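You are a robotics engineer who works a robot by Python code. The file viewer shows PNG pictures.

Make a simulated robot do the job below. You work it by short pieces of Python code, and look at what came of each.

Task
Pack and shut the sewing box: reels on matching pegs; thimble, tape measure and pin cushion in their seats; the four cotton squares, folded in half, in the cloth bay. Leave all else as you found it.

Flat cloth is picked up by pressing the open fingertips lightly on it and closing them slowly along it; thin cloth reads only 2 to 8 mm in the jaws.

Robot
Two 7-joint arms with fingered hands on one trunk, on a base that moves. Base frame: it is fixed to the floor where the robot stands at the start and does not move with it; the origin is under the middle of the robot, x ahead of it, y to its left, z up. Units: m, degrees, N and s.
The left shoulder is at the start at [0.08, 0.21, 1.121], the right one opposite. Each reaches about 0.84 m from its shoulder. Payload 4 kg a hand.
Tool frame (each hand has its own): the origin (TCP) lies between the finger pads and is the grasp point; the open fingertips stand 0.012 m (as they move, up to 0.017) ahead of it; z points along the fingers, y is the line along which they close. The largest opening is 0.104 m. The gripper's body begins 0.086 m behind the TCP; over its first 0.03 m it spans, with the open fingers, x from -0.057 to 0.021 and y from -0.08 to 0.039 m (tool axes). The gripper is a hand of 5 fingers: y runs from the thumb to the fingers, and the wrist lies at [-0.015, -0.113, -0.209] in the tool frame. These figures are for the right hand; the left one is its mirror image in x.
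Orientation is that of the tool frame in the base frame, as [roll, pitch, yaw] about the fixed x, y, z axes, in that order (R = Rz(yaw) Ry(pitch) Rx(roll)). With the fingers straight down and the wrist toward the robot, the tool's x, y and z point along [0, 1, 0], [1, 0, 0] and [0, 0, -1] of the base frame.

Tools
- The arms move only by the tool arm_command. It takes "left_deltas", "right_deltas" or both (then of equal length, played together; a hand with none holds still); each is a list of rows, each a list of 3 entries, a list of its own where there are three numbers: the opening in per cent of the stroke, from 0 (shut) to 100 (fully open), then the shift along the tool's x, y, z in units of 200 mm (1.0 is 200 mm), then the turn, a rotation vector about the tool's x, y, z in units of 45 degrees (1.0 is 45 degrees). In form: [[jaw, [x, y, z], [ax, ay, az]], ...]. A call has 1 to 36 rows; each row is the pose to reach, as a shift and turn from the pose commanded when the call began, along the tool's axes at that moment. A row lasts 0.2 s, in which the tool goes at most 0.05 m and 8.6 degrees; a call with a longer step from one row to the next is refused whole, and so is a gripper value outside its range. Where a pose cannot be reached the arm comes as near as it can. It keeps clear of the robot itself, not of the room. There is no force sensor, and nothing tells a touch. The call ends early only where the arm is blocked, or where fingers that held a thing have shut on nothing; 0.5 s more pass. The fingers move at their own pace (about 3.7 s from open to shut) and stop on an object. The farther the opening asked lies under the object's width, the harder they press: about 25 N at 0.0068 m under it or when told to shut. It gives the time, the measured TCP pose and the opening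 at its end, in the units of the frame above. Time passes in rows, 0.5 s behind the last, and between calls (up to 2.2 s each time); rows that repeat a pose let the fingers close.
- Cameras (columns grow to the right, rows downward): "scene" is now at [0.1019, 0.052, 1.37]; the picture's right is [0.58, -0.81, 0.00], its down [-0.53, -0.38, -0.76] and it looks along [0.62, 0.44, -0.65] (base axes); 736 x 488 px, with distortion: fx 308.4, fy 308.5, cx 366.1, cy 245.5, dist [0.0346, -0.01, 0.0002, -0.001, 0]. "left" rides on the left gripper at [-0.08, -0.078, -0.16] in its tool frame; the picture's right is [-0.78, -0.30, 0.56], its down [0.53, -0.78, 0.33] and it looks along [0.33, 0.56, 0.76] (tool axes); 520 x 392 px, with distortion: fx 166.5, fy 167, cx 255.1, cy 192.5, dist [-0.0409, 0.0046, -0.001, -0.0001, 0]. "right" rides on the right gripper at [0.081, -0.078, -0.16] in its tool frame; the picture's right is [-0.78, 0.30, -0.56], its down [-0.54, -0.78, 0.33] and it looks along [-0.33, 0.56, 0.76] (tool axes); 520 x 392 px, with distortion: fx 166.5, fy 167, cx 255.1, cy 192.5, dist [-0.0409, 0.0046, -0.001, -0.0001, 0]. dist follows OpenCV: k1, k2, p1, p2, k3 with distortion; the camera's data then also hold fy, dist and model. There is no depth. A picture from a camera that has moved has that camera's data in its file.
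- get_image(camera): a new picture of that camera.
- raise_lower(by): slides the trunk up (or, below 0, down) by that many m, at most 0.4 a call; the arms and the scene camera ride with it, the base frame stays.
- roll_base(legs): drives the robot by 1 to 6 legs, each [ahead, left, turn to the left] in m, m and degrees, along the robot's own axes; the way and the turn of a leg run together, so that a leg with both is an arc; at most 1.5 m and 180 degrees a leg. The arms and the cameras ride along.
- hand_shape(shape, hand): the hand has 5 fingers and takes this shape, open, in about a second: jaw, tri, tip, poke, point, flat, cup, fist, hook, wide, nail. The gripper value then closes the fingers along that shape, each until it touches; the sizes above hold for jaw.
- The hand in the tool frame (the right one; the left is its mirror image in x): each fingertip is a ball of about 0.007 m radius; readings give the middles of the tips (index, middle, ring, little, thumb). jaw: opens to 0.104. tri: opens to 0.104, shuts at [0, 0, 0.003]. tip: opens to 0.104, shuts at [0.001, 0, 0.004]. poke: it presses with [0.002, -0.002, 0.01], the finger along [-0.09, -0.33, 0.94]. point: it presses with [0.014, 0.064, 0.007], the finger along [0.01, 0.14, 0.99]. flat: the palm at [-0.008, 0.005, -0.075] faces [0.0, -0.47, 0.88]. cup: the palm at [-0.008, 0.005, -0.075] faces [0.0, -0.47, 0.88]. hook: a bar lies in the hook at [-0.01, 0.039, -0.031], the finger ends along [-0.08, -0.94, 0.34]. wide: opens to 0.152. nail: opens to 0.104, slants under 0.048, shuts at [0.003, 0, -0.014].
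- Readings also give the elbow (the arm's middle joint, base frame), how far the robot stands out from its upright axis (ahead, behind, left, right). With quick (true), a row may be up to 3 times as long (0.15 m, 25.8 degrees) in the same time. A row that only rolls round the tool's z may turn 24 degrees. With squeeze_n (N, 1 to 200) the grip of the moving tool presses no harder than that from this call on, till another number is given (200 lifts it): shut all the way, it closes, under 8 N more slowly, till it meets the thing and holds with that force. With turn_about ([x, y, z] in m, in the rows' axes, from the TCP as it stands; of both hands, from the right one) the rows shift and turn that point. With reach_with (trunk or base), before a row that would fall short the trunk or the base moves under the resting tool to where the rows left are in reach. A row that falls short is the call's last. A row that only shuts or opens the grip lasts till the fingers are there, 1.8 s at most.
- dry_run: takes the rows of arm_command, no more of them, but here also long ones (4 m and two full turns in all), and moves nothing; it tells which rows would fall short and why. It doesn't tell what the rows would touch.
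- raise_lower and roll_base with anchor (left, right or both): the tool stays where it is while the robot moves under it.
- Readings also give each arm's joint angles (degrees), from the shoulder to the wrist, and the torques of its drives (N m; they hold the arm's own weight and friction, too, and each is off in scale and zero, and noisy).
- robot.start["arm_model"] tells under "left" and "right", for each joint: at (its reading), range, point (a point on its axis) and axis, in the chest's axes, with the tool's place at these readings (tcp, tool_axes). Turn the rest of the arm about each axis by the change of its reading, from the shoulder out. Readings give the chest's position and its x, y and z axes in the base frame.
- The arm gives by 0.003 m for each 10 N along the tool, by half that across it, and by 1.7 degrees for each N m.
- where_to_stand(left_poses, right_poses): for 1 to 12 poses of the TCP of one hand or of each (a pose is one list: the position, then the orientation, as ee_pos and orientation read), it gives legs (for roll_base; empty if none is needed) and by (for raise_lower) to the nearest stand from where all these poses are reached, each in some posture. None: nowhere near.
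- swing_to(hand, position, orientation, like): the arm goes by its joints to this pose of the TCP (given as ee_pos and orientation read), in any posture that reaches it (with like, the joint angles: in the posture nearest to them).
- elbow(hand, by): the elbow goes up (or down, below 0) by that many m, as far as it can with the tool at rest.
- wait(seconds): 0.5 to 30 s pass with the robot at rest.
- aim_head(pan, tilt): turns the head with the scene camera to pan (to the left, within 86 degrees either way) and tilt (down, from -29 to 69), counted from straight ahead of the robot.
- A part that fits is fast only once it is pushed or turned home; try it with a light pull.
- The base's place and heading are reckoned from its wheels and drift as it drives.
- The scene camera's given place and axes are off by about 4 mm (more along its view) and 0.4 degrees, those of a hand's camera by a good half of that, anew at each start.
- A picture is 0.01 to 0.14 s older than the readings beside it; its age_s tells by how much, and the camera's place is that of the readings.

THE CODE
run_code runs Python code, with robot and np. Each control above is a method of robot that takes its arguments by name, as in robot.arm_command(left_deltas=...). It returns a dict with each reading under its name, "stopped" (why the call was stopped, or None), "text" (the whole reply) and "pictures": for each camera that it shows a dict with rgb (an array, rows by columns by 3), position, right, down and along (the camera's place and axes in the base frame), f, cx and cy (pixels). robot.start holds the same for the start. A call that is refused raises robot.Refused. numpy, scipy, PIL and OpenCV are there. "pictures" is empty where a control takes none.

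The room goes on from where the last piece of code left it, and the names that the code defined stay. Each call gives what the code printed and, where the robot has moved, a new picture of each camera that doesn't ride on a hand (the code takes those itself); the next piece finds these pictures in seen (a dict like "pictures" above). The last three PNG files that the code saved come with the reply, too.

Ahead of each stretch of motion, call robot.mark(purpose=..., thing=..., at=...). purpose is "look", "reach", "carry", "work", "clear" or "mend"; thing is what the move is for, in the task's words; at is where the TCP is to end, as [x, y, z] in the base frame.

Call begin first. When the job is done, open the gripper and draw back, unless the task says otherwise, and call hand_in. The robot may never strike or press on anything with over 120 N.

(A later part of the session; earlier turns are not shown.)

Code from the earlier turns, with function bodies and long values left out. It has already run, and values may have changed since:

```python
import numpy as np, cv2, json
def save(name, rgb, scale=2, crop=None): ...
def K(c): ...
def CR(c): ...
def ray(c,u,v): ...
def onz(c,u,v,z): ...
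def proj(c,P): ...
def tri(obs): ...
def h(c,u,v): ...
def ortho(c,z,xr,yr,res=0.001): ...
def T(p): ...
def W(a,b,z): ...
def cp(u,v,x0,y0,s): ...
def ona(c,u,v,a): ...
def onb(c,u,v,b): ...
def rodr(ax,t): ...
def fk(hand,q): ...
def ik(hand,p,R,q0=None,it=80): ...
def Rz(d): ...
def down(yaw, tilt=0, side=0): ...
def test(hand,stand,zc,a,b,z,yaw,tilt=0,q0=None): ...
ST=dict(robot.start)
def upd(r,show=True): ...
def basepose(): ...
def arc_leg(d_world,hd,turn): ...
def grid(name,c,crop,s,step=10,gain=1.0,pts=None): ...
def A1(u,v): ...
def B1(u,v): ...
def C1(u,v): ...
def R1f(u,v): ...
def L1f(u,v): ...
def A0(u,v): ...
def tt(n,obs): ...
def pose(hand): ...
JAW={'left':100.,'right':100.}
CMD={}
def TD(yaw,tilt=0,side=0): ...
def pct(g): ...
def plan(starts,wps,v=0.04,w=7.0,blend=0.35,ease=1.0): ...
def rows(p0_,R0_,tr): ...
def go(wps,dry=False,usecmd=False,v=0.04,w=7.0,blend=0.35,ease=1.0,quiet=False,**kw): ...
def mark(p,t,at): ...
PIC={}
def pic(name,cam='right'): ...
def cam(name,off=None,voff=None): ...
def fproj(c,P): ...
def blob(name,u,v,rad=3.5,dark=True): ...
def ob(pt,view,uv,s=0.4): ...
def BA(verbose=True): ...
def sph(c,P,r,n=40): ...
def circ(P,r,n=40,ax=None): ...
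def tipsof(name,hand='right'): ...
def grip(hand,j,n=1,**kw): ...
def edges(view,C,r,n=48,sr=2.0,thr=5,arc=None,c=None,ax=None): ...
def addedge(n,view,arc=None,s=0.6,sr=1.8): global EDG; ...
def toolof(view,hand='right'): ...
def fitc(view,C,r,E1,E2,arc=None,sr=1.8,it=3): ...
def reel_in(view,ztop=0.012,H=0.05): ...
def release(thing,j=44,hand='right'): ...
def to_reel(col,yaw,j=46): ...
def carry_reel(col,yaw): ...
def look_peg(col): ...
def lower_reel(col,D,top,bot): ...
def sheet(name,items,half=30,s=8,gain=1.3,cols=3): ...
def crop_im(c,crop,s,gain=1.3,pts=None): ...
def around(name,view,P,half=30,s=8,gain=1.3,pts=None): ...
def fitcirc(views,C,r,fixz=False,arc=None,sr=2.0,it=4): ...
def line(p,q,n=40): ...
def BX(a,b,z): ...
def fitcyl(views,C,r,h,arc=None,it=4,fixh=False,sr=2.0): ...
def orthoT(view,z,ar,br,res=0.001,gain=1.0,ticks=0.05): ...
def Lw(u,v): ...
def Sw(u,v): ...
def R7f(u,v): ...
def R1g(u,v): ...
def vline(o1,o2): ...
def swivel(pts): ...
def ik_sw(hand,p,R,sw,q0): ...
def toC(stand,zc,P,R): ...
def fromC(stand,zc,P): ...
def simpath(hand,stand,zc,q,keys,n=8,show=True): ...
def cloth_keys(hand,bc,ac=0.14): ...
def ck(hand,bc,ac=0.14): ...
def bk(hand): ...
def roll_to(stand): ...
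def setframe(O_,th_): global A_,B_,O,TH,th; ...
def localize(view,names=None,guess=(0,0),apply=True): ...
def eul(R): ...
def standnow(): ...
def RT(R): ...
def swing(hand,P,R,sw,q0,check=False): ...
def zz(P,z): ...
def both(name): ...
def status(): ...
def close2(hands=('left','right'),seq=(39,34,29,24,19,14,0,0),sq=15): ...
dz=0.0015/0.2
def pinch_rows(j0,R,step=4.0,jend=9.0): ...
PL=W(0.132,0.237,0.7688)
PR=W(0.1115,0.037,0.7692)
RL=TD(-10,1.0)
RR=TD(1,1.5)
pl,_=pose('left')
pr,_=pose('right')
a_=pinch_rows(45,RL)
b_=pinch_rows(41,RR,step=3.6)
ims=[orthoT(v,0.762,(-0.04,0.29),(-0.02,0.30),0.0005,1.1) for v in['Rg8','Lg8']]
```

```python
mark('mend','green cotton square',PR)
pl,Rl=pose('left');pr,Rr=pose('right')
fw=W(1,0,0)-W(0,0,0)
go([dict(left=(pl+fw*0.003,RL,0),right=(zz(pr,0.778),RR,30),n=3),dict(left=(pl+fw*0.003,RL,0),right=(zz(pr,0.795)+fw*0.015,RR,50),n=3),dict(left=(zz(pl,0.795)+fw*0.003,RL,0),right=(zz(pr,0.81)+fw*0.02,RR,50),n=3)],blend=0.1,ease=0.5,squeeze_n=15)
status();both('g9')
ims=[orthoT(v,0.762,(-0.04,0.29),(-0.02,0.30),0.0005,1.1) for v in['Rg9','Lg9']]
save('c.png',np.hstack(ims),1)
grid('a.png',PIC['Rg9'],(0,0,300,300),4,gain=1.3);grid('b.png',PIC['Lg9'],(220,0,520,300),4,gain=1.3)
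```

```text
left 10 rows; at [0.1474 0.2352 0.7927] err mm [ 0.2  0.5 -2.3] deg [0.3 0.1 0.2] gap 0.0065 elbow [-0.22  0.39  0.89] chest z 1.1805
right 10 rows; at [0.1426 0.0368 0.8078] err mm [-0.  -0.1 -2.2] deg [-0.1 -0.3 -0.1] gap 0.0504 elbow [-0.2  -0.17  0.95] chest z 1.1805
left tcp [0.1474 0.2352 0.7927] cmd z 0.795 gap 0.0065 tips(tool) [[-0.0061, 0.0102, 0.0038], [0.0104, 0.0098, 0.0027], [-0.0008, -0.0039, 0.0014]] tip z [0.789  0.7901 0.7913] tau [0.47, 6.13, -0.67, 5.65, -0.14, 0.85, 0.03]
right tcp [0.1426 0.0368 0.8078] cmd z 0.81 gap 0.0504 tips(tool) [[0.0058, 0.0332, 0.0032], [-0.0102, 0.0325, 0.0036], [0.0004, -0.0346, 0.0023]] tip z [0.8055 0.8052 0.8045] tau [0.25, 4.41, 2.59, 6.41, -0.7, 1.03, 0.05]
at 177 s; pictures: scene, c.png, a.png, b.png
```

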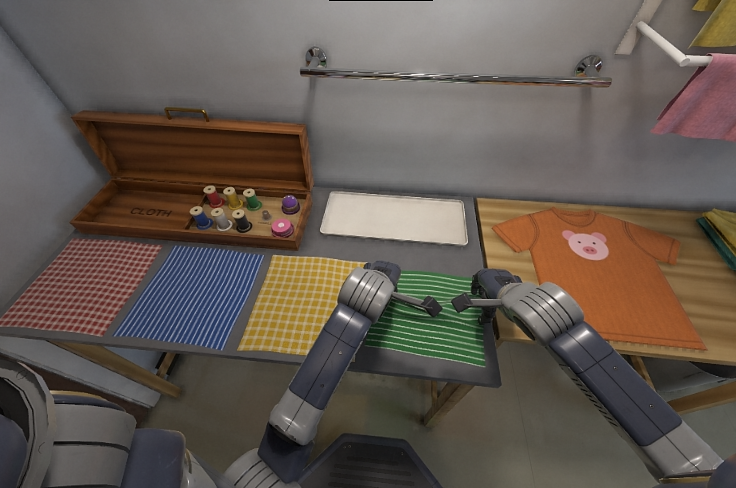

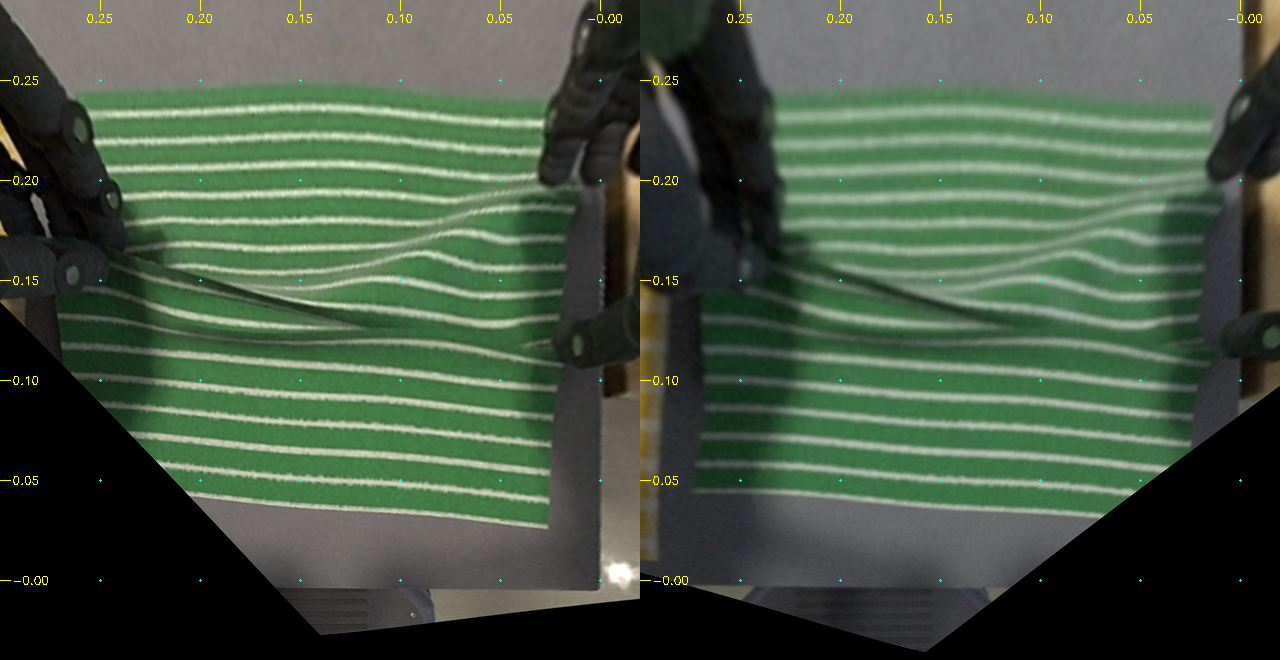

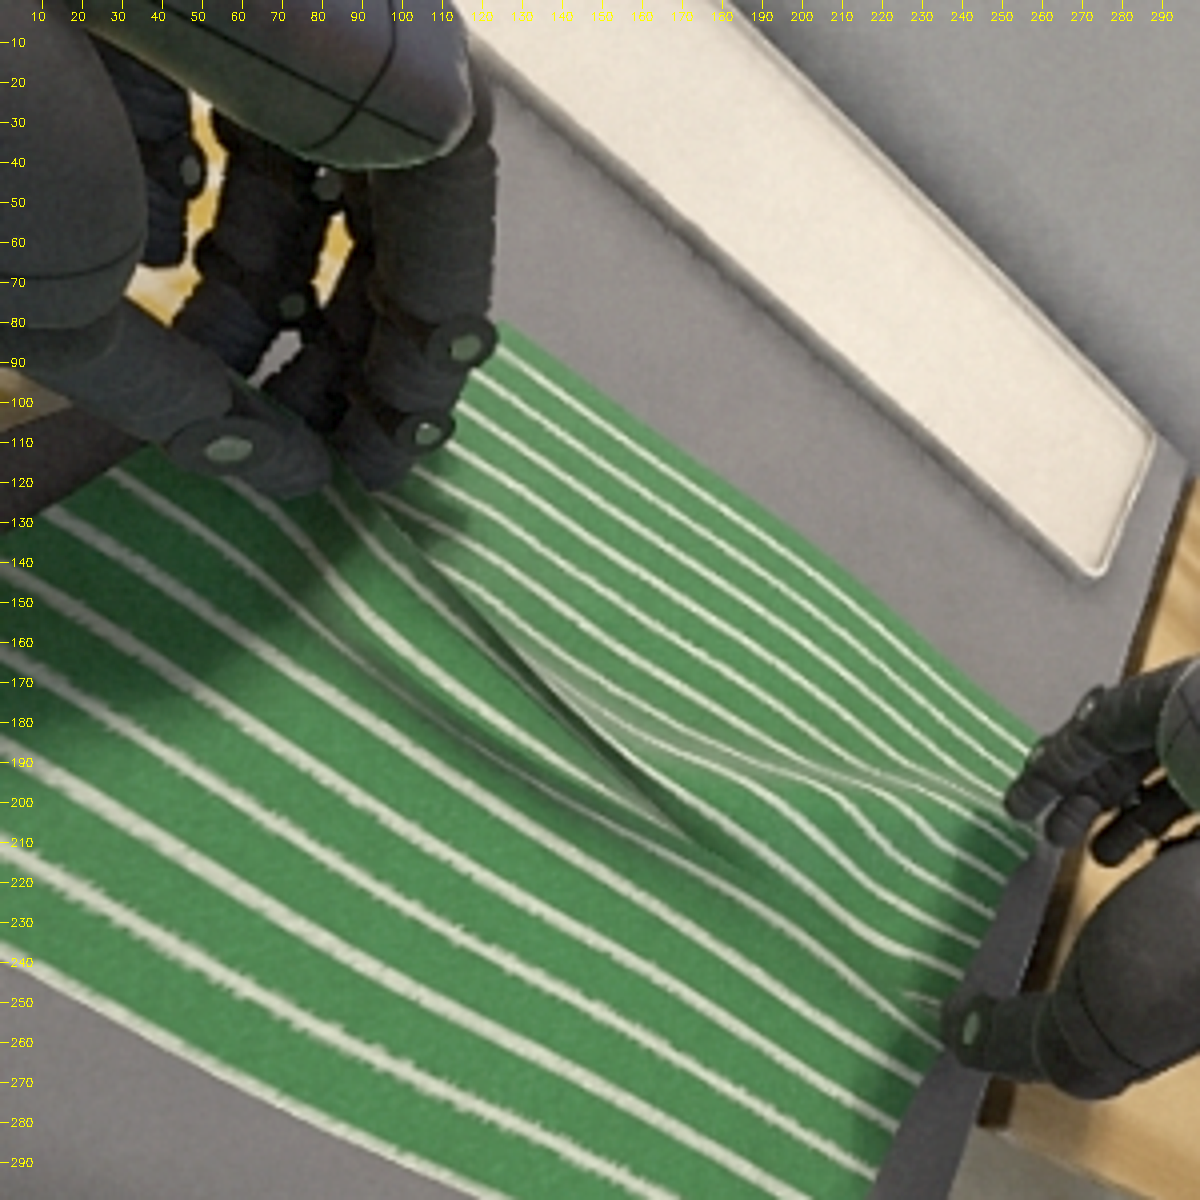

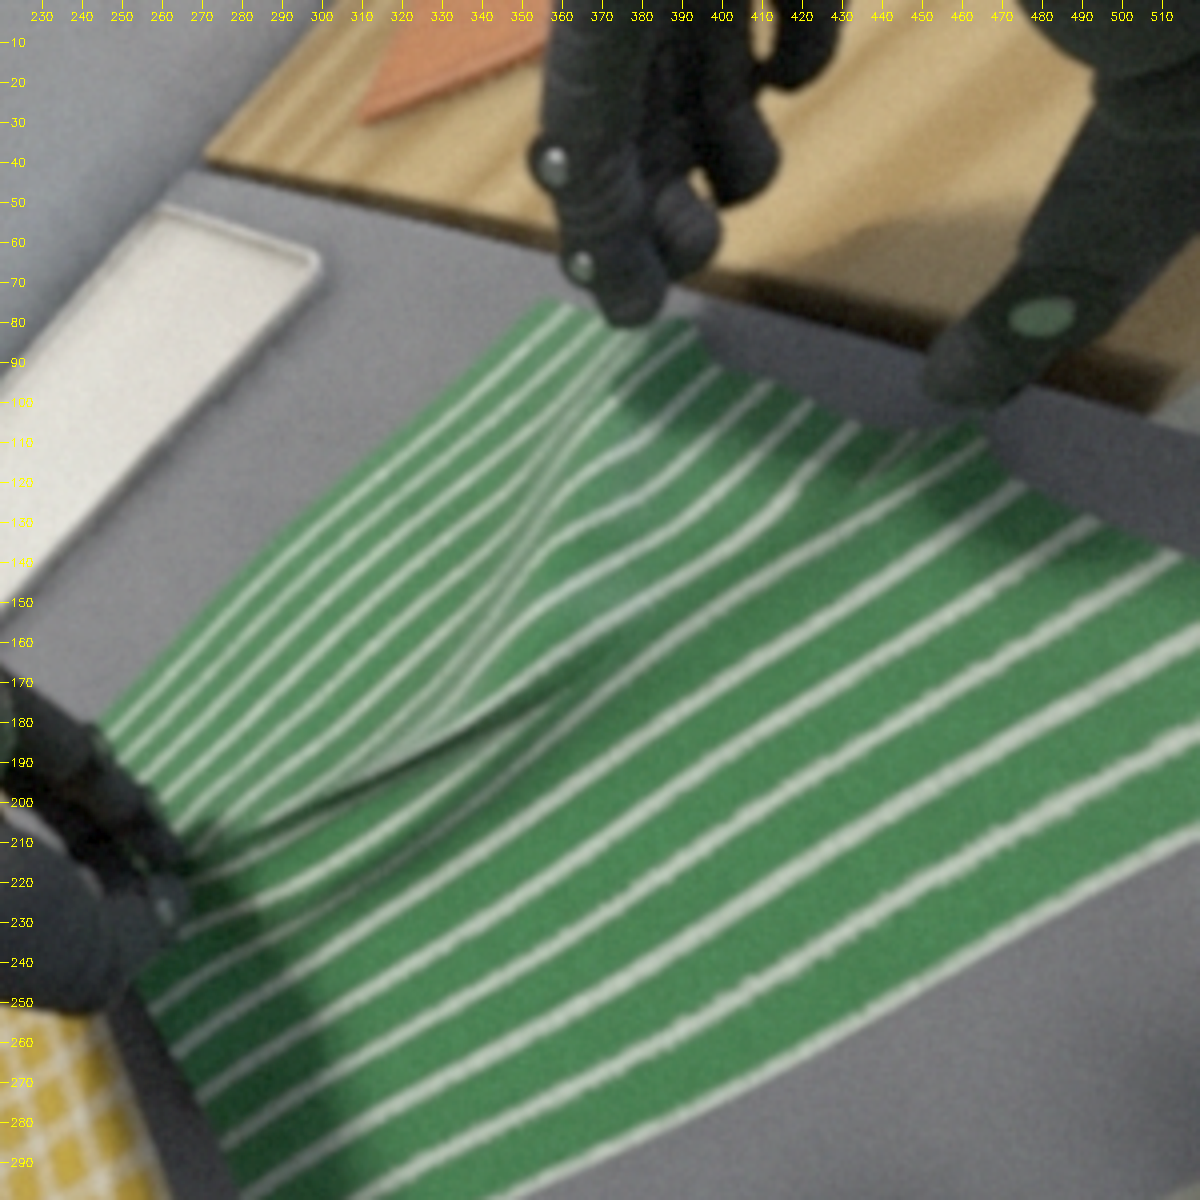

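```python
RR=TD(3,0.6);PR=W(0.131,0.044,0.7692)
mark('mend','green cotton square',PR)
go([dict(right=(zz(PR,0.782),RR,41),n=2),dict(right=(PR,RR,41),v=0.005)],v=0.012,ease=0.7,blend=0.2)
yd=RR[:,1].copy();yd[2]=0
rw=[[float(j),[float(x) for x in RR.T@(-yd*(j-41)*0.00104/2)/0.2],[0,0,0]] for j in(45,49,53,57,61,65)]
upd(robot.arm_command(right_deltas=rw));JAW['right']=65.;CMD['right']=(PR-yd*24*0.00052,RR)
status();both('g10')
ims=[orthoT(v,0.762,(-0.04,0.29),(-0.02,0.30),0.0005,1.1) for v in['Rg10','Lg10']]
save('c.png',np.hstack(ims),1)
grid('b.png',PIC['Lg10'],(220,0,520,300),4,gain=1.3)
```

```text
right 6 rows; at [0.1306 0.0445 0.7721] err mm [-0.4  0.5  2.9] deg [0.2 0.2 0.4] gap 0.0432 elbow [-0.22 -0.16  0.95] chest z 1.1807
left tcp [0.1469 0.2355 0.7929] cmd z 0.795 gap 0.0054 tips(tool) [[-0.0061, 0.0102, 0.0038], [0.0108, 0.0073, 0.0027], [-0.0008, -0.0039, 0.0014]] tip z [0.7892 0.7903 0.7915] tau [0.22, 6.19, -0.67, 5.54, -0.16, 0.94, 0.05]
right tcp [0.1177 0.0436 0.7717] cmd z 0.7692 gap 0.0662 tips(tool) [[0.0057, 0.0346, 0.0045], [-0.0103, 0.0388, 0.0038], [-0.0003, -0.0439, 0.0038]] tip z [0.7675 0.7682 0.7676] tau [-0.4, 4.16, 1.97, 3.47, -0.58, 0.58, -0.1]
at 181 s; pictures: scene, c.png, b.png
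```

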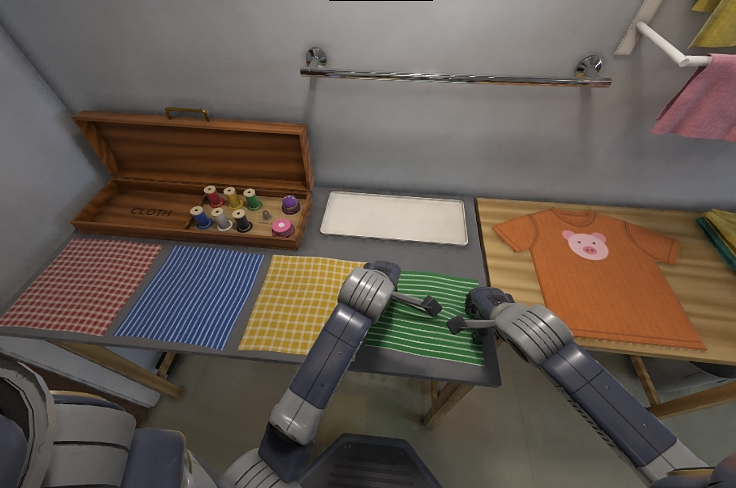

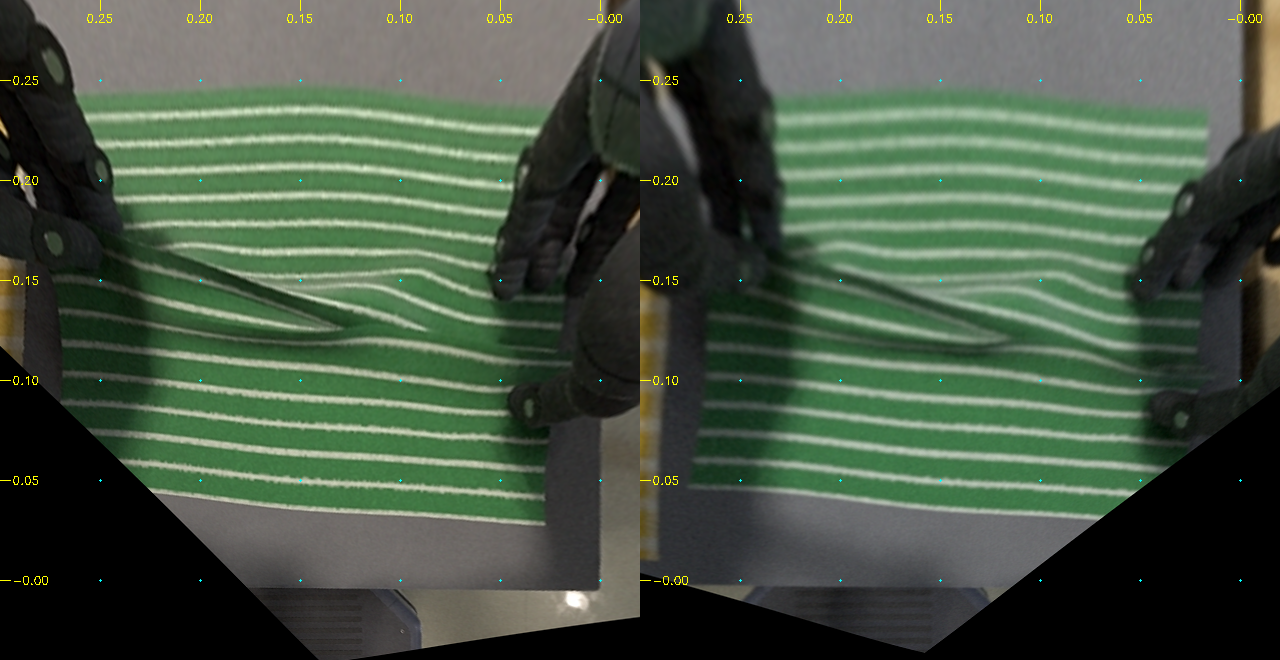

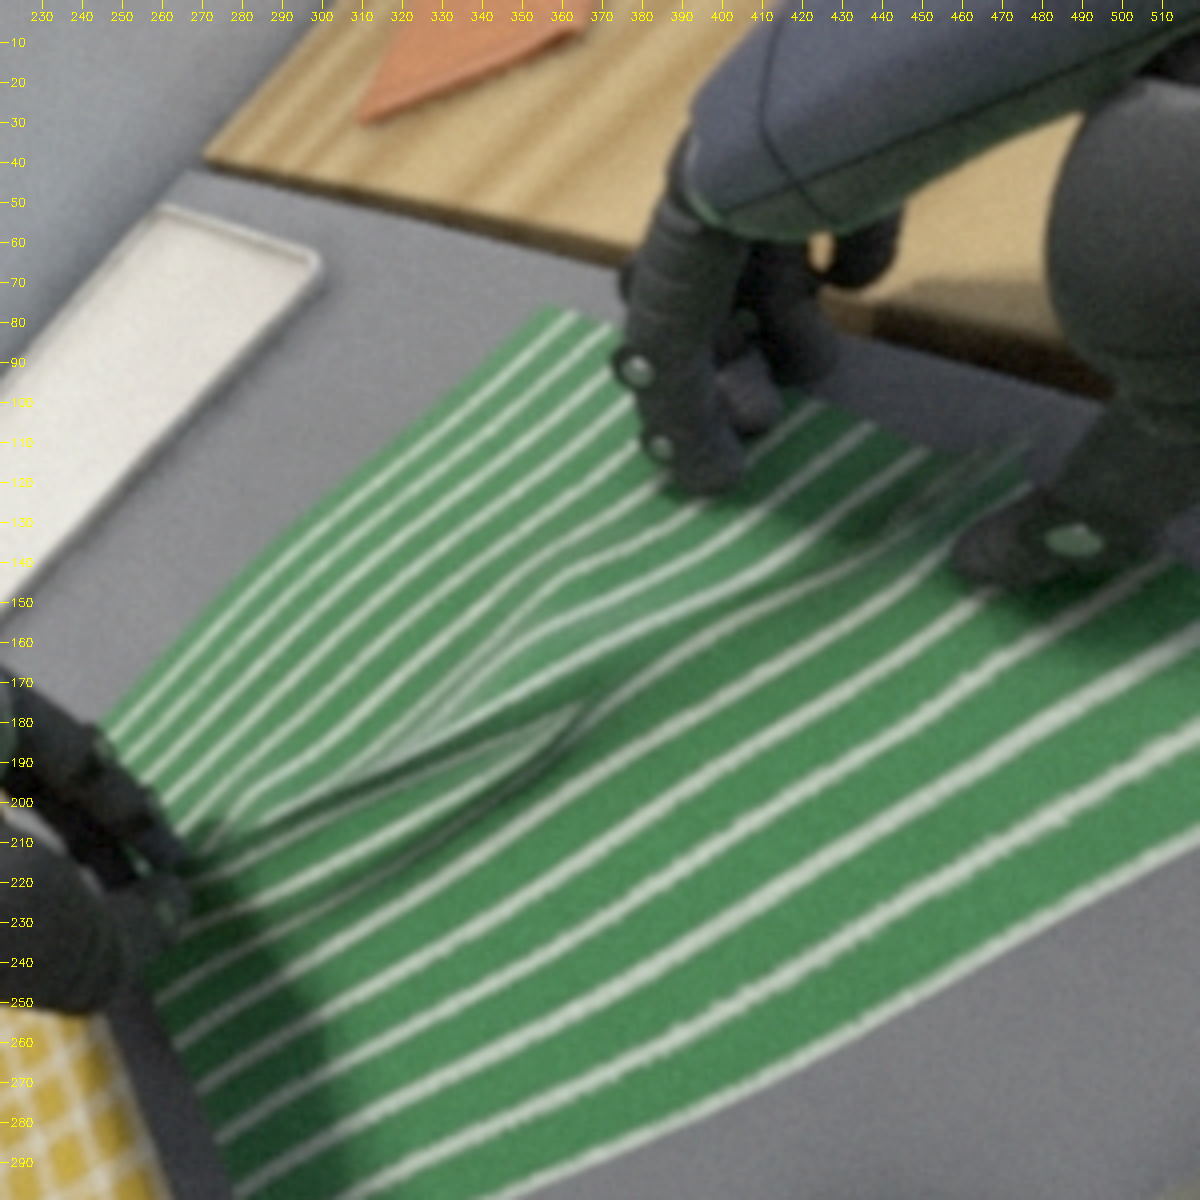

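```python
both('g11')
c=cam('Lg11');tp=tipsof('Lg11','right')
pts=np.vstack([sph(c,tp[i],0.0065,20) for i in range(5)])
grid('b.png',c,(340,40,520,200),7,gain=1.8,pts=fproj(c,pts))
c=cam('Rg11');pts=np.vstack([sph(c,tp[i],0.0065,20) for i in range(5)])
grid('a.png',c,(170,170,300,290),8,gain=1.8,pts=fproj(c,pts))
print(ST['right_fingertips'],[T(t) for t in tp])
```

```text
[[0.0057, 0.0346, 0.0045], [-0.0103, 0.0388, 0.0038], [-0.0269, 0.0355, 0.0004], [-0.0423, 0.0349, -0.0117], [-0.0003, -0.0439, 0.0038]] [array([0.152 , 0.0509, 0.7675]), array([0.1569, 0.0351, 0.7682]), array([0.1543, 0.0184, 0.7715]), array([0.1544, 0.0029, 0.7836]), array([0.0738, 0.0413, 0.7676])]
at 181 s; pictures: b.png, a.png
```

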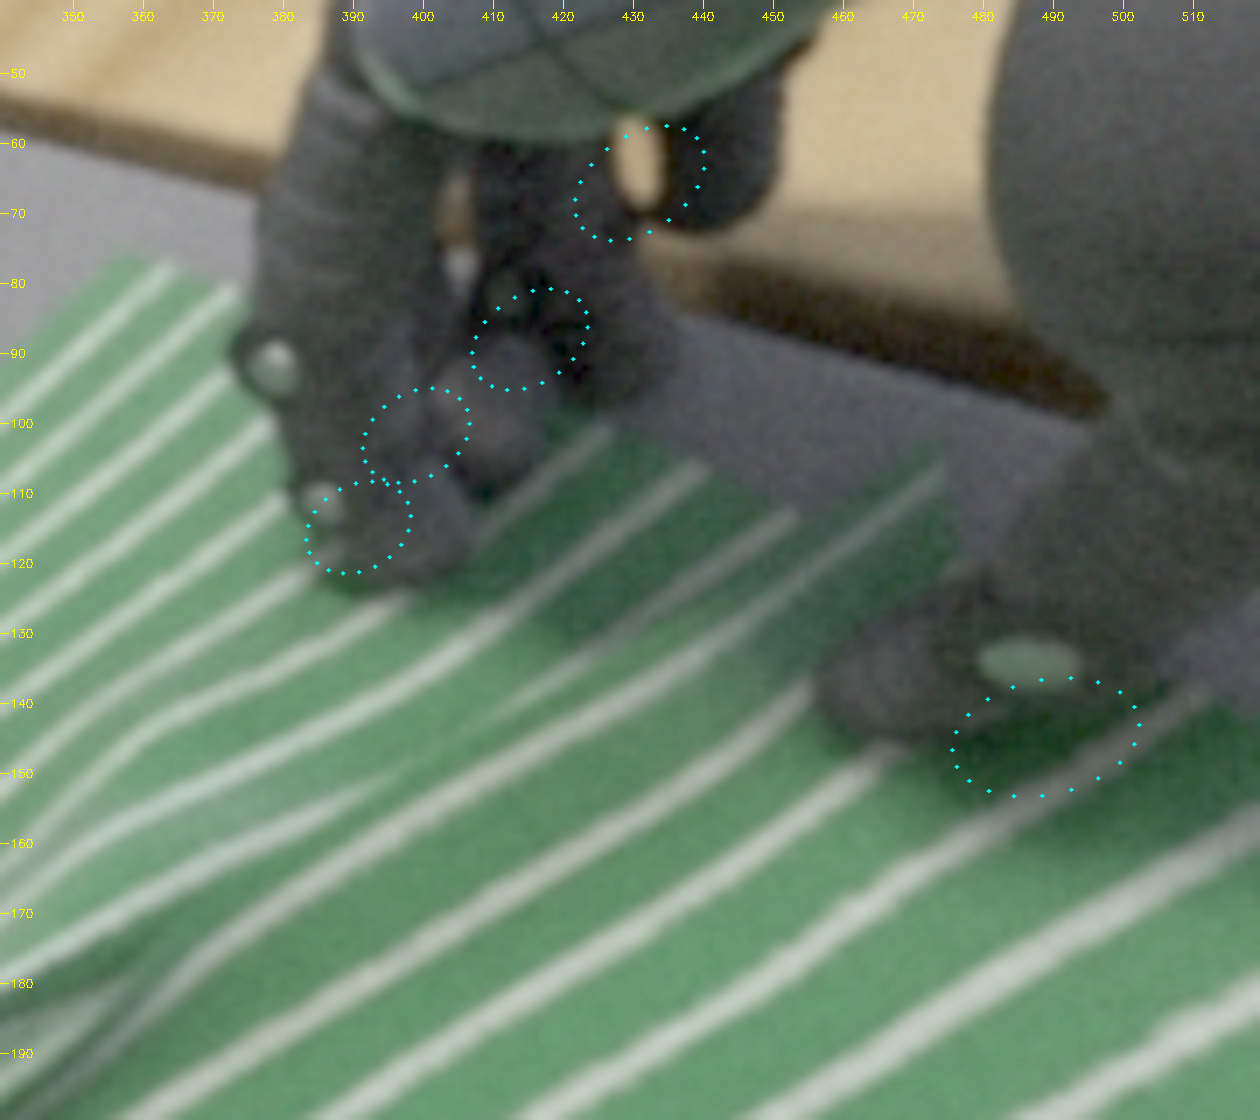

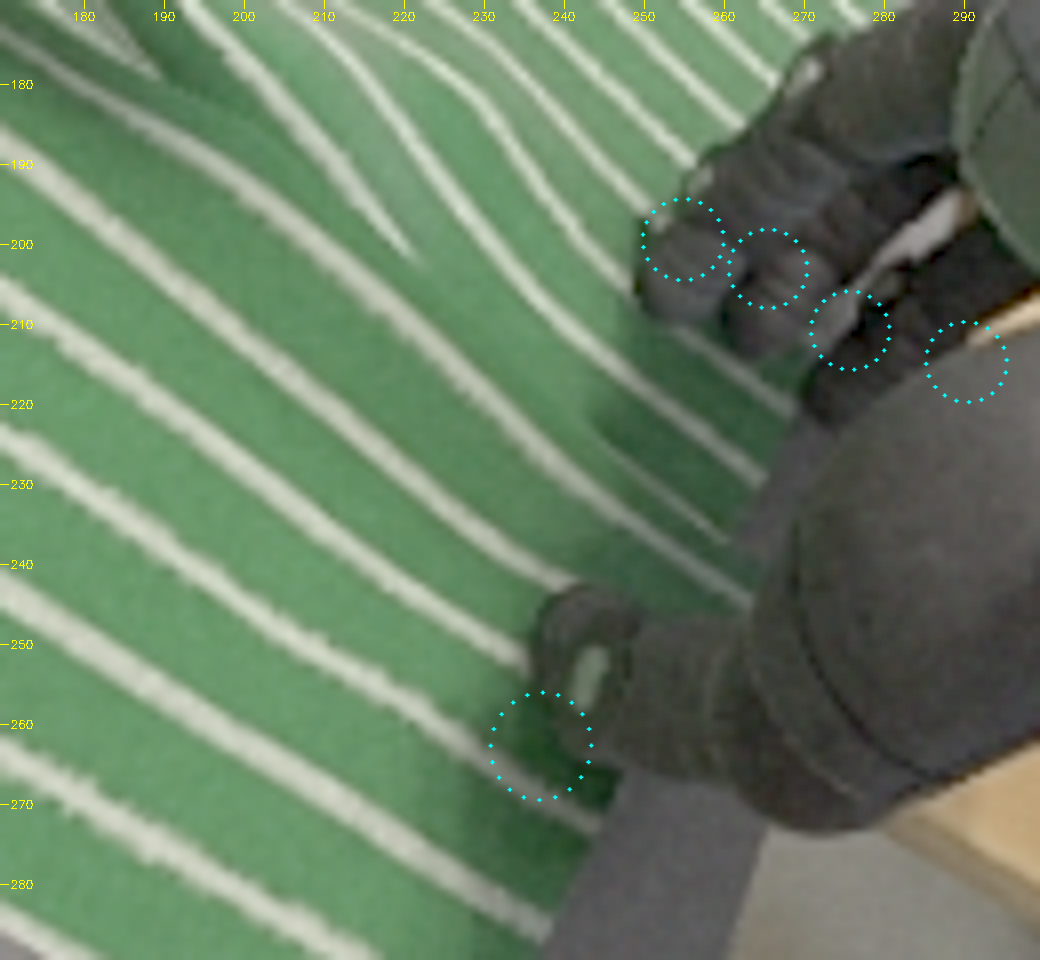

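```python
r=upd(robot.wait(seconds=0.5));print(r['text'])
pic('Lg12','left');c=cam('Lg12');tp=tipsof('Lg12','right')
pts=np.vstack([sph(c,tp[i],0.0065,20) for i in range(5)])
grid('b.png',c,(340,40,520,200),6,gain=1.8,pts=fproj(c,pts))
```

```text
clock: 181.7
left_ee_pos: [0.4497, 0.3755, 0.7928]
left_orientation: [179.3, -0.1, 96.9]
left_finger_gap: 0.0054
left_shape: jaw
left_fingertips: [[-0.0061, 0.0102, 0.0038], [0.0108, 0.0073, 0.0027], [0.0284, 0.005, 0.0001], [0.043, 0.0054, -0.012], [-0.0008, -0.0039, 0.0014]]
left_joint angles: [-74.5, 13.7, 45.6, 99.3, -20.5, -72.3, 15.7]
left_joint torques: [-0.09, 5.31, -0.67, 5.79, -0.18, 0.86, 0.05]
left_elbow: [0.057, 0.416, 0.886]
right_ee_pos: [0.4786, 0.1837, 0.7719]
right_orientation: [179.6, -0.2, 109.7]
right_finger_gap: 0.0403
right_shape: jaw
right_fingertips: [[0.0058, 0.0238, 0.0038], [-0.011, 0.025, 0.0041], [-0.0275, 0.0197, -0.0003], [-0.0427, 0.0228, -0.0119], [-0.0004, -0.0313, 0.0032]]
right_joint angles: [88.2, 39.4, -117.9, 113.2, 10.9, -61.8, 40.8]
right_joint torques: [0.08, 3.73, 1.33, 3.37, -0.29, 0.07, -0.08]
right_elbow: [0.212, -0.121, 0.955]
trunk travel left (down, up): [-0.556, 0.284]
robot x, y, heading: [0.0243, 0.2477, 17.5]
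stands out: [0.5, 0.27, 0.29, 0.48]
chest position: [0.0253, 0.2477, 1.1805]
chest axes: [[0.9539, 0.3, -0.001], [-0.3, 0.9539, 0.0006], [0.0011, -0.0003, 1.0]]
head pan, tilt: [5.0, 52.0]
at 182 s; pictures: scene, b.png
```

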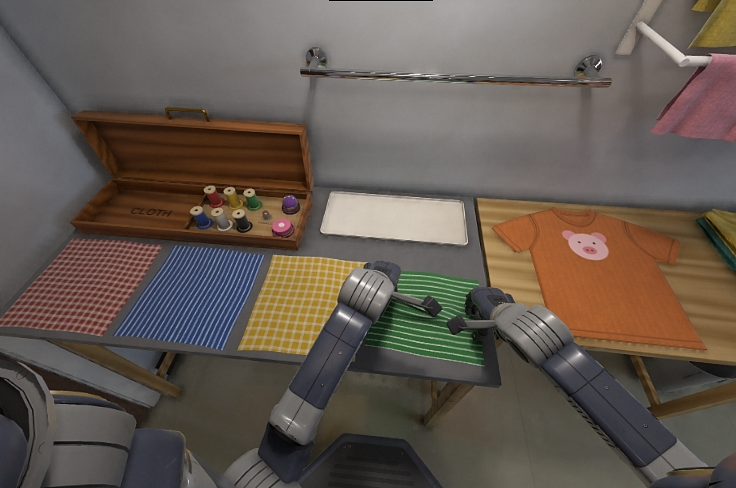

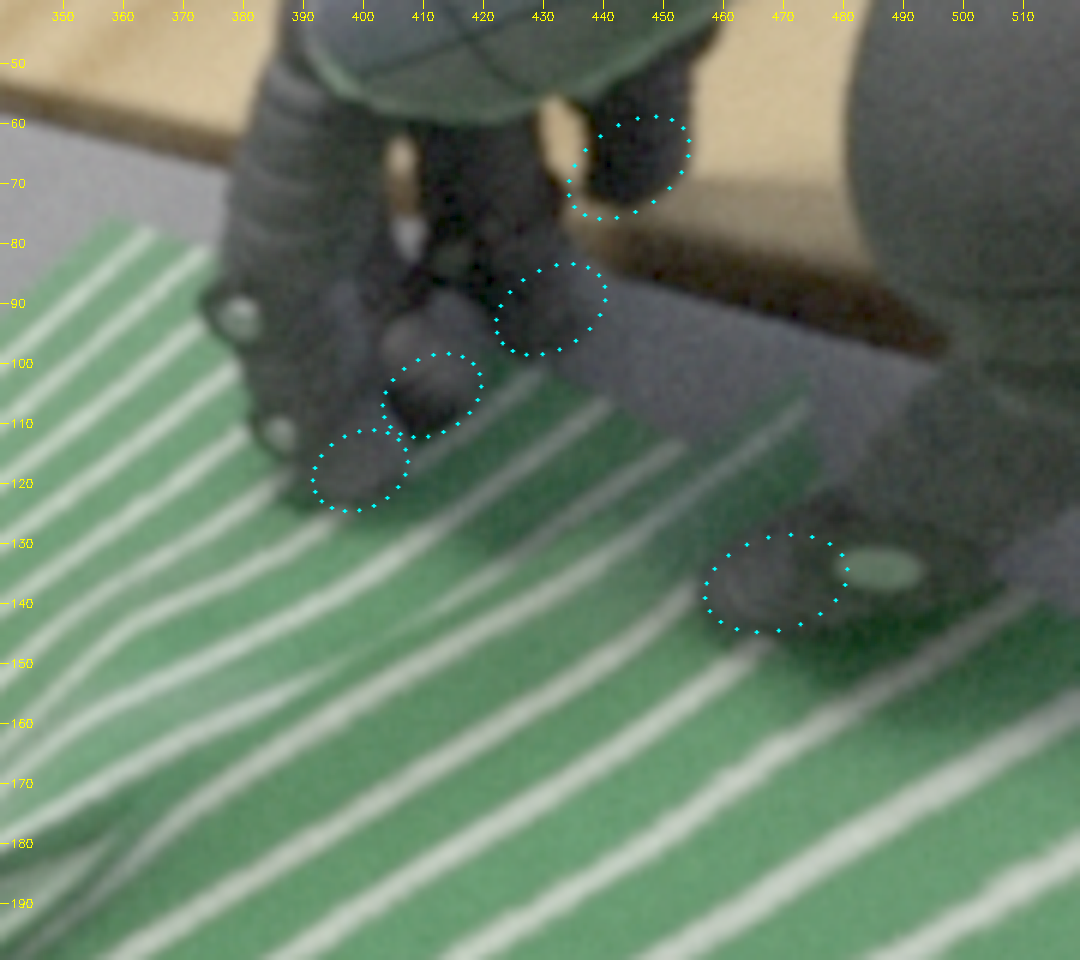

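```python
pr,Rr=pose('right');tt_=np.array([0,-0.032,0.003]);thumb=pr+Rr@tt_;R7_=TD(3,7)
t0=thumb+[0,0,-0.0012];t1=t0-fw*0.034
mark('mend','green cotton square',t1)
go([dict(right=(t0-R7_@tt_,R7_,46),n=2),dict(right=(t1-R7_@tt_,R7_,46),v=0.008),dict(right=(t1-R7_@tt_+[0,0,0.012],R7_,46),v=0.008),dict(right=(W(0.12,0.044,0.80),TD(3,0.7),44),v=0.015)],blend=0.15,ease=0.6,usecmd=False)
status();both('g13')
ims=[orthoT(v,0.762,(-0.04,0.29),(-0.02,0.30),0.0005,1.1) for v in['Rg13','Lg13']]
save('c.png',np.hstack(ims),1)
grid('b.png',PIC['Lg13'],(220,0,520,300),4,gain=1.3)
```

```text
right 11 rows; at [0.1199 0.0443 0.7969] err mm [-0.1  0.3 -3.1] deg [-0.1 -0.1 -0.1] gap 0.0461 elbow [-0.18 -0.21  1.01] chest z 1.1806
left tcp [0.1474 0.2351 0.7926] cmd z 0.795 gap 0.0054 tips(tool) [[-0.0061, 0.0102, 0.0038], [0.0108, 0.0073, 0.0027], [-0.0008, -0.0039, 0.0014]] tip z [0.7889 0.79   0.7912] tau [-0.28, 5.27, -0.53, 6.03, -0.17, 0.83, 0.05]
right tcp [0.1199 0.0443 0.7969] cmd z 0.8 gap 0.0461 tips(tool) [[0.0053, 0.0303, 0.0042], [-0.0105, 0.0298, 0.0038], [-0.0004, -0.0313, 0.0032]] tip z [0.7931 0.7935 0.7933] tau [0.35, 5.23, 2.92, 5.67, -0.81, 0.69, 0.06]
at 186 s; pictures: scene, c.png, b.png
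```

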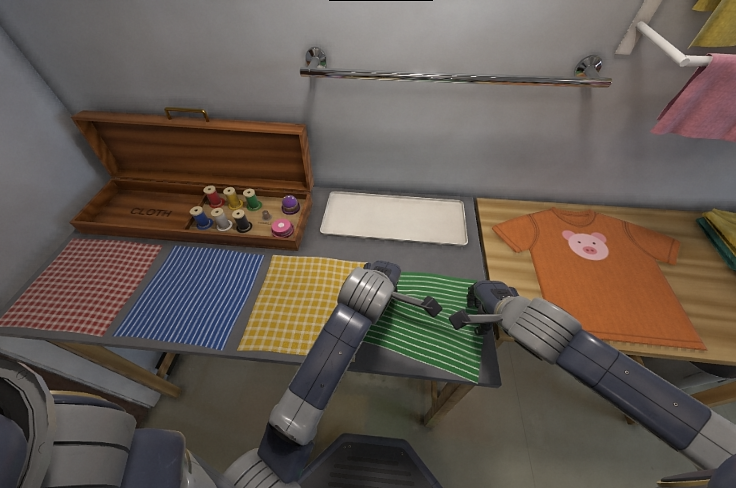

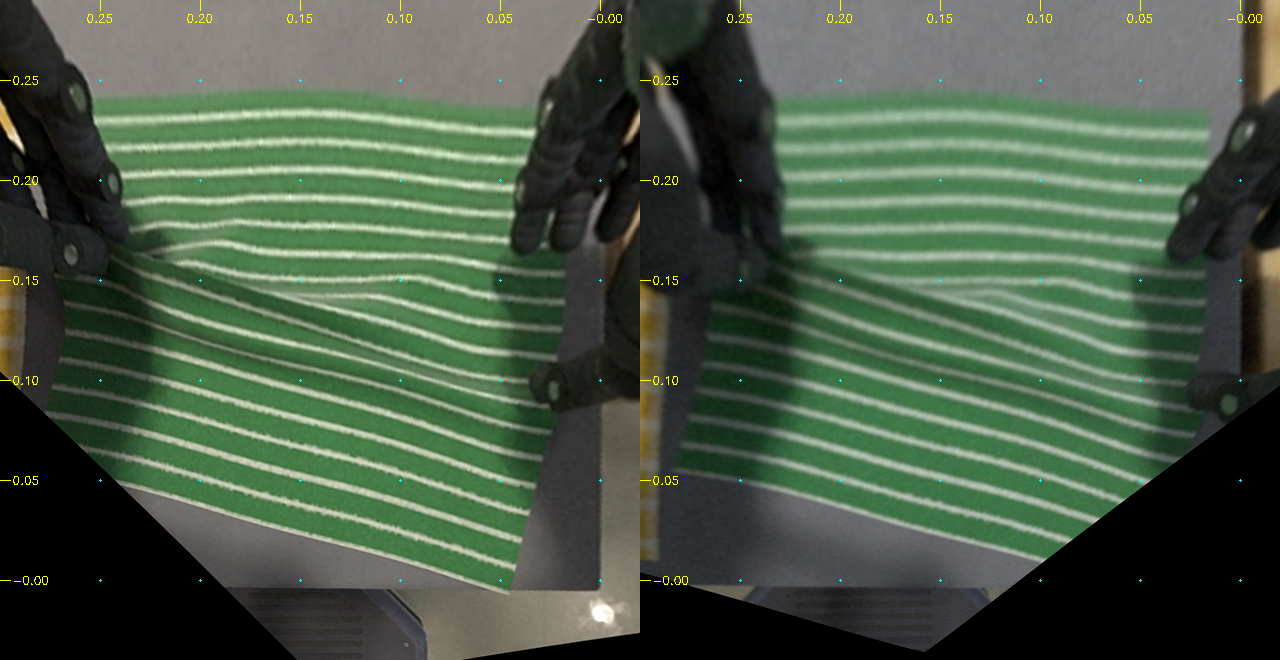

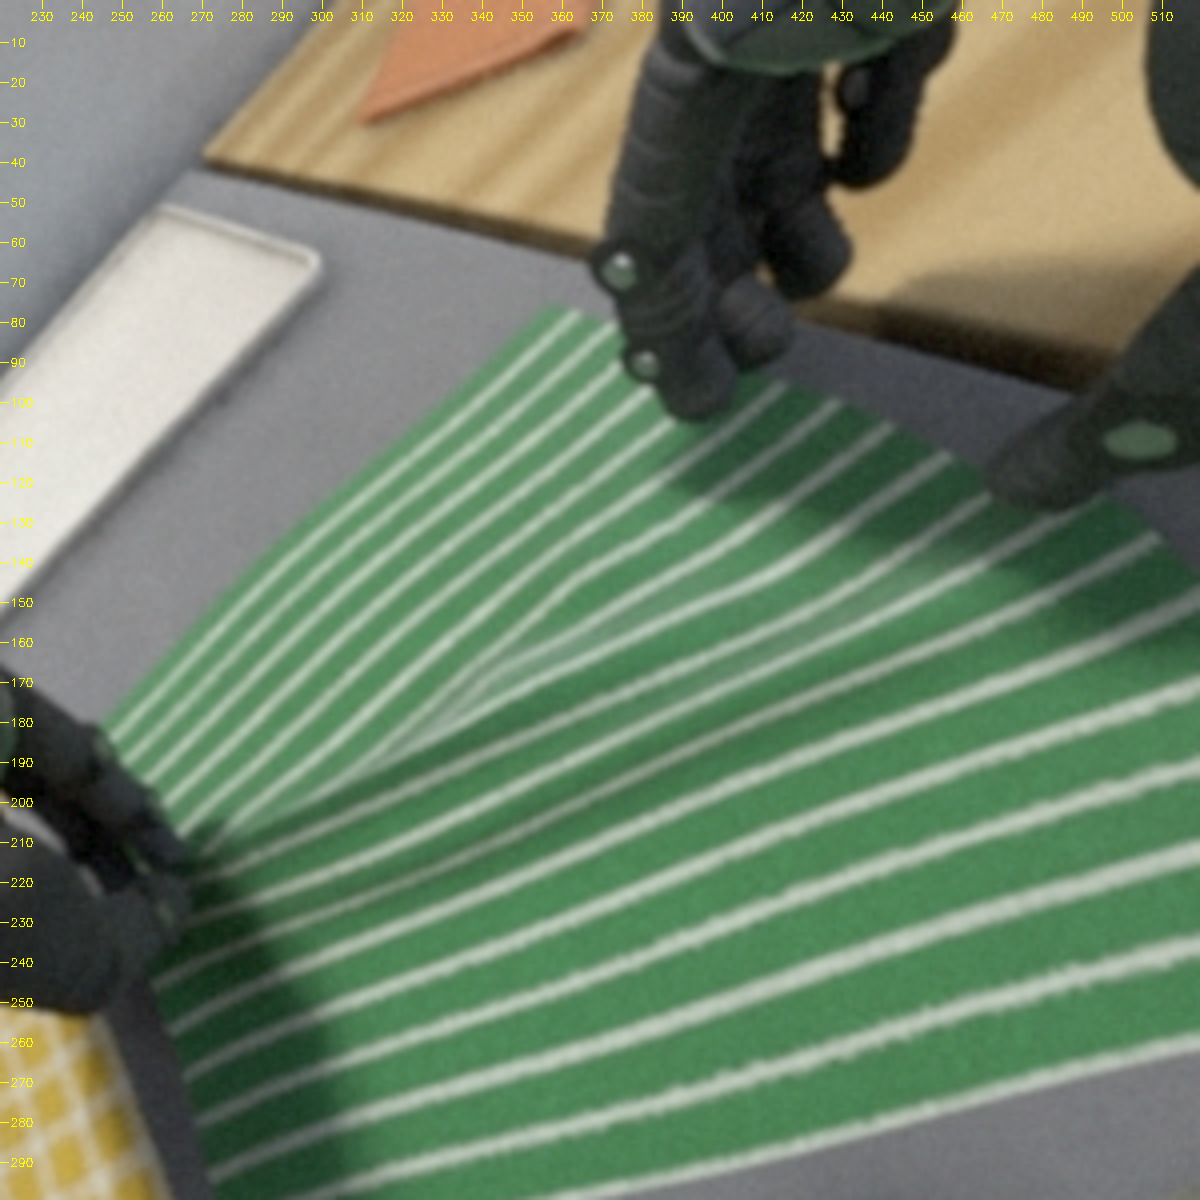

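```python
RR=TD(2,0.6);PR=W(0.1135,0.046,0.7695)
mark('work','green cotton square',PR)
go([dict(right=(zz(PR,0.783),RR,41),n=1.5),dict(right=(PR,RR,41),v=0.005)],v=0.012,ease=0.7,blend=0.2,usecmd=True)
def pinch_rows(j0,R,step=4.0,jend=9.0,k=0.7):
    js=list(np.arange(j0-step,jend-0.01,-step)); out=[]
    ydir=R[:,1].copy();ydir[2]=0;ydir/=np.linalg.norm(ydir)
    for j in js+[0.]:
        d=R.T@(ydir*k*(j0-max(j,4))*0.00104/2); out.append([float(j),[float(x) for x in d/0.2],[0,0,0]])
    return out
b_=pinch_rows(41,RR);r=upd(robot.arm_command(right_deltas=b_+[b_[-1]],squeeze_n=15));JAW['right']=0.
status();both('g14')
ims=[orthoT(v,0.762,(-0.04,0.29),(-0.02,0.30),0.0005,1.1) for v in['Rg14','Lg14']]
save('c.png',np.hstack(ims),1)
grid('b.png',PIC['Lg14'],(220,0,520,300),4,gain=1.3)
```

```text
right 5 rows; at [0.1127 0.0469 0.772 ] err mm [-0.8  0.9  2.5] deg [-0.1  0.  -0.4] gap 0.0428 elbow [-0.19 -0.21  1.  ] chest z 1.181
left tcp [0.147  0.2357 0.7927] cmd z 0.795 gap 0.005 tips(tool) [[-0.0061, 0.0102, 0.0038], [0.0108, 0.0072, 0.0032], [-0.0008, -0.0039, 0.0014]] tip z [0.789  0.7896 0.7913] tau [0.08, 5.56, -0.91, 5.86, -0.18, 0.85, 0.06]
right tcp [0.1262 0.0478 0.771 ] cmd z 0.7695 gap 0.0126 tips(tool) [[0.0056, 0.0111, 0.0034], [-0.0108, 0.0103, 0.0016], [0.0013, -0.0035, -0.0009]] tip z [0.7678 0.7696 0.7718] tau [0.1, 5.02, 1.62, 1.09, -0.43, -0.85, -0.14]
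at 189 s; pictures: scene, c.png, b.png
```

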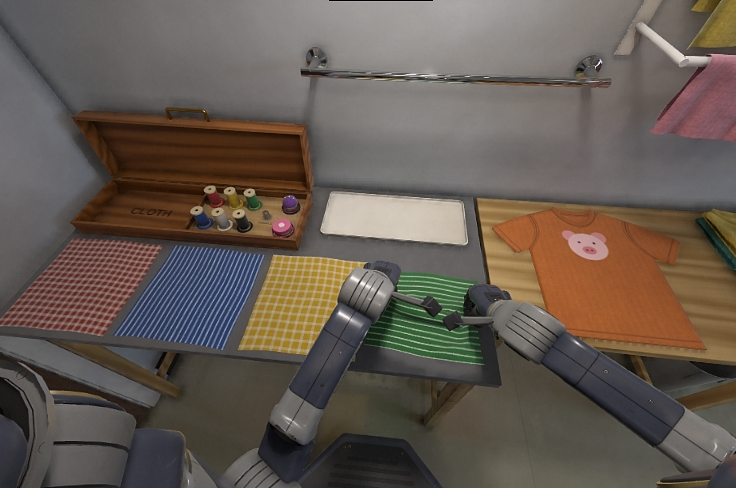

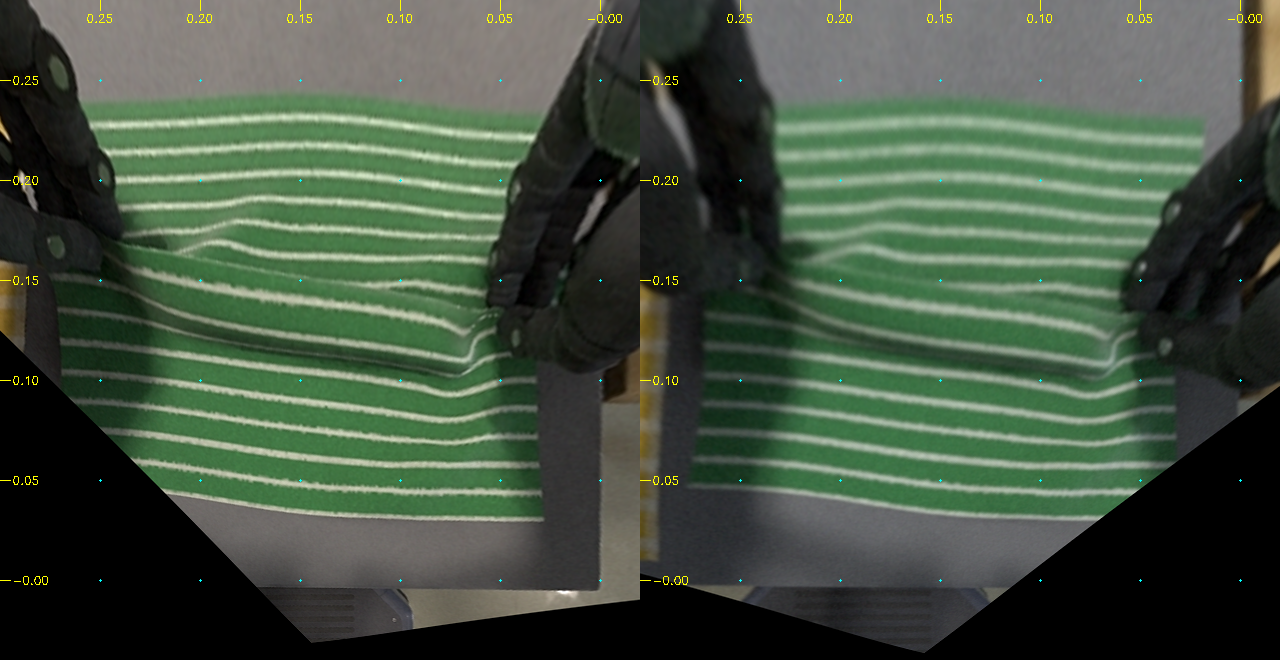

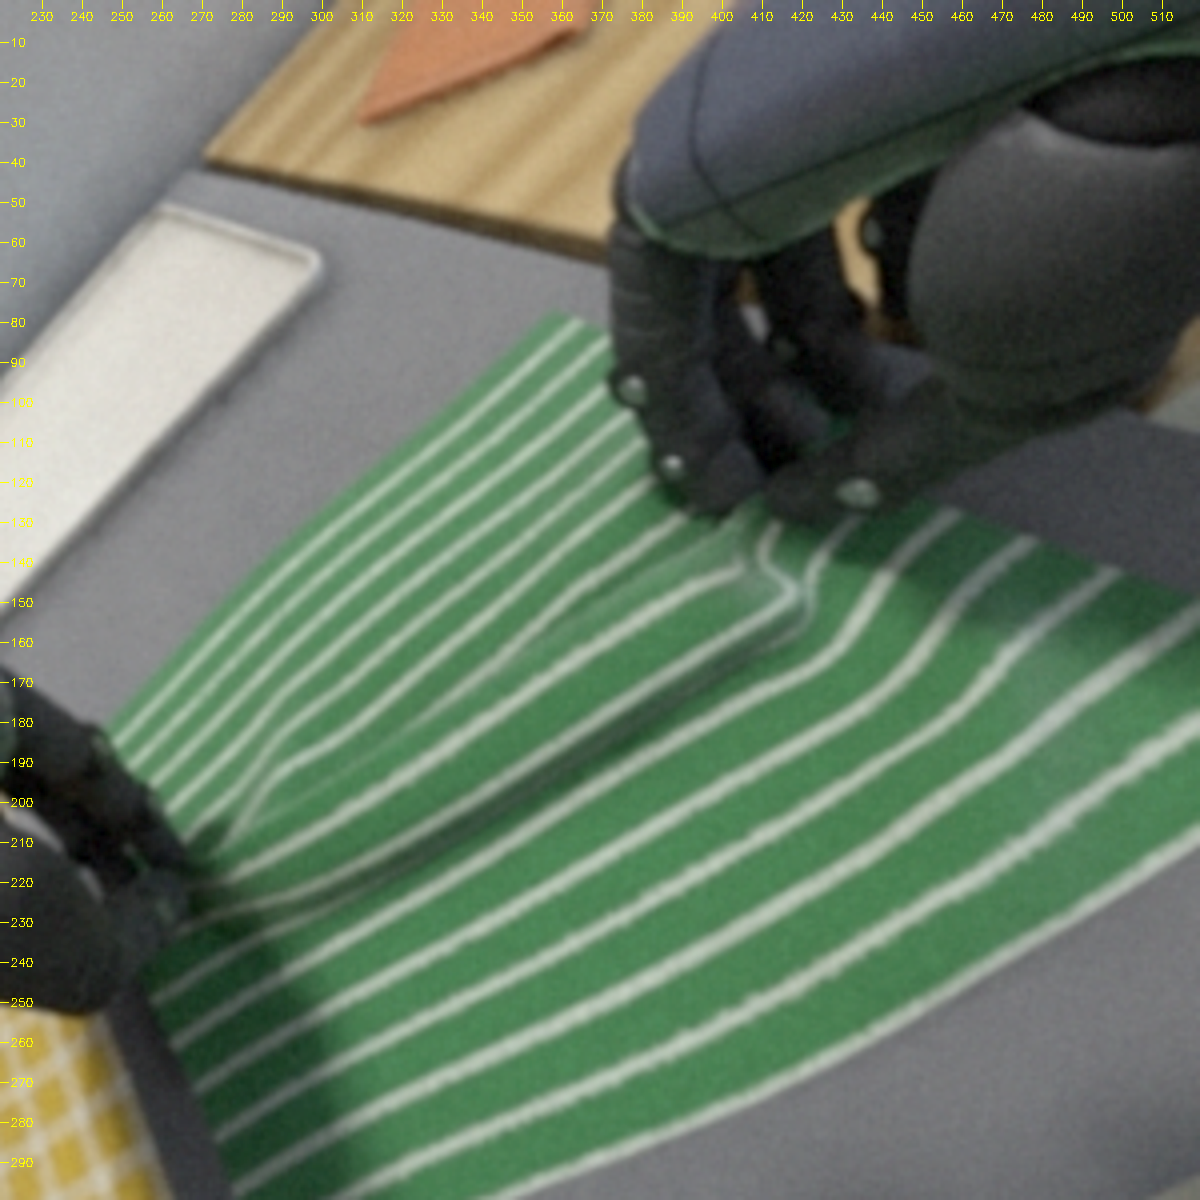

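```python
mark('work','green cotton square',W(0.14,0.04,0.84))
pr,Rr=pose('right');pl,Rl=pose('left')
go([dict(left=(pl,None,0),right=(zz(pr,0.795),None,0),v=0.008),dict(left=(W(0.143,0.238,0.84),TD(-7,1),0),right=(W(0.143,0.040,0.84),TD(7,1),0),v=0.012)],blend=0.3)
status();both('g15')
grid('a.png',PIC['Rg15'],(0,0,300,340),3.5,gain=1.3);grid('b.png',PIC['Lg15'],(220,0,520,340),3.5,gain=1.3)
```

```text
left 9 rows; at [0.1434 0.2371 0.8398] err mm [ 0.4 -0.9 -0.2] deg [ 0.3 -0.3  0.4] gap 0.005 elbow [-0.21  0.37  0.89] chest z 1.181
right 9 rows; at [0.1435 0.0393 0.8354] err mm [ 0.5 -0.7 -4.6] deg [ 0.1  0.  -0. ] gap 0.0083 elbow [-0.16 -0.22  1.03] chest z 1.181
left tcp [0.1434 0.2371 0.8398] cmd z 0.84 gap 0.005 tips(tool) [[-0.0061, 0.0102, 0.0038], [0.0108, 0.0072, 0.0032], [-0.0008, -0.0039, 0.0014]] tip z [0.8362 0.8366 0.8384] tau [0.45, 5.88, -0.77, 4.99, -0.32, 0.88, -0.03]
right tcp [0.1435 0.0393 0.8354] cmd z 0.84 gap 0.0083 tips(tool) [[0.0054, 0.0114, 0.0039], [-0.011, 0.0093, 0.0019], [0.0008, -0.0025, -0.0004]] tip z [0.8317 0.8336 0.8358] tau [-0.18, 5.94, 3.79, 4.3, -0.86, 0.51, 0.03]
at 192 s; pictures: scene, a.png, b.png
```

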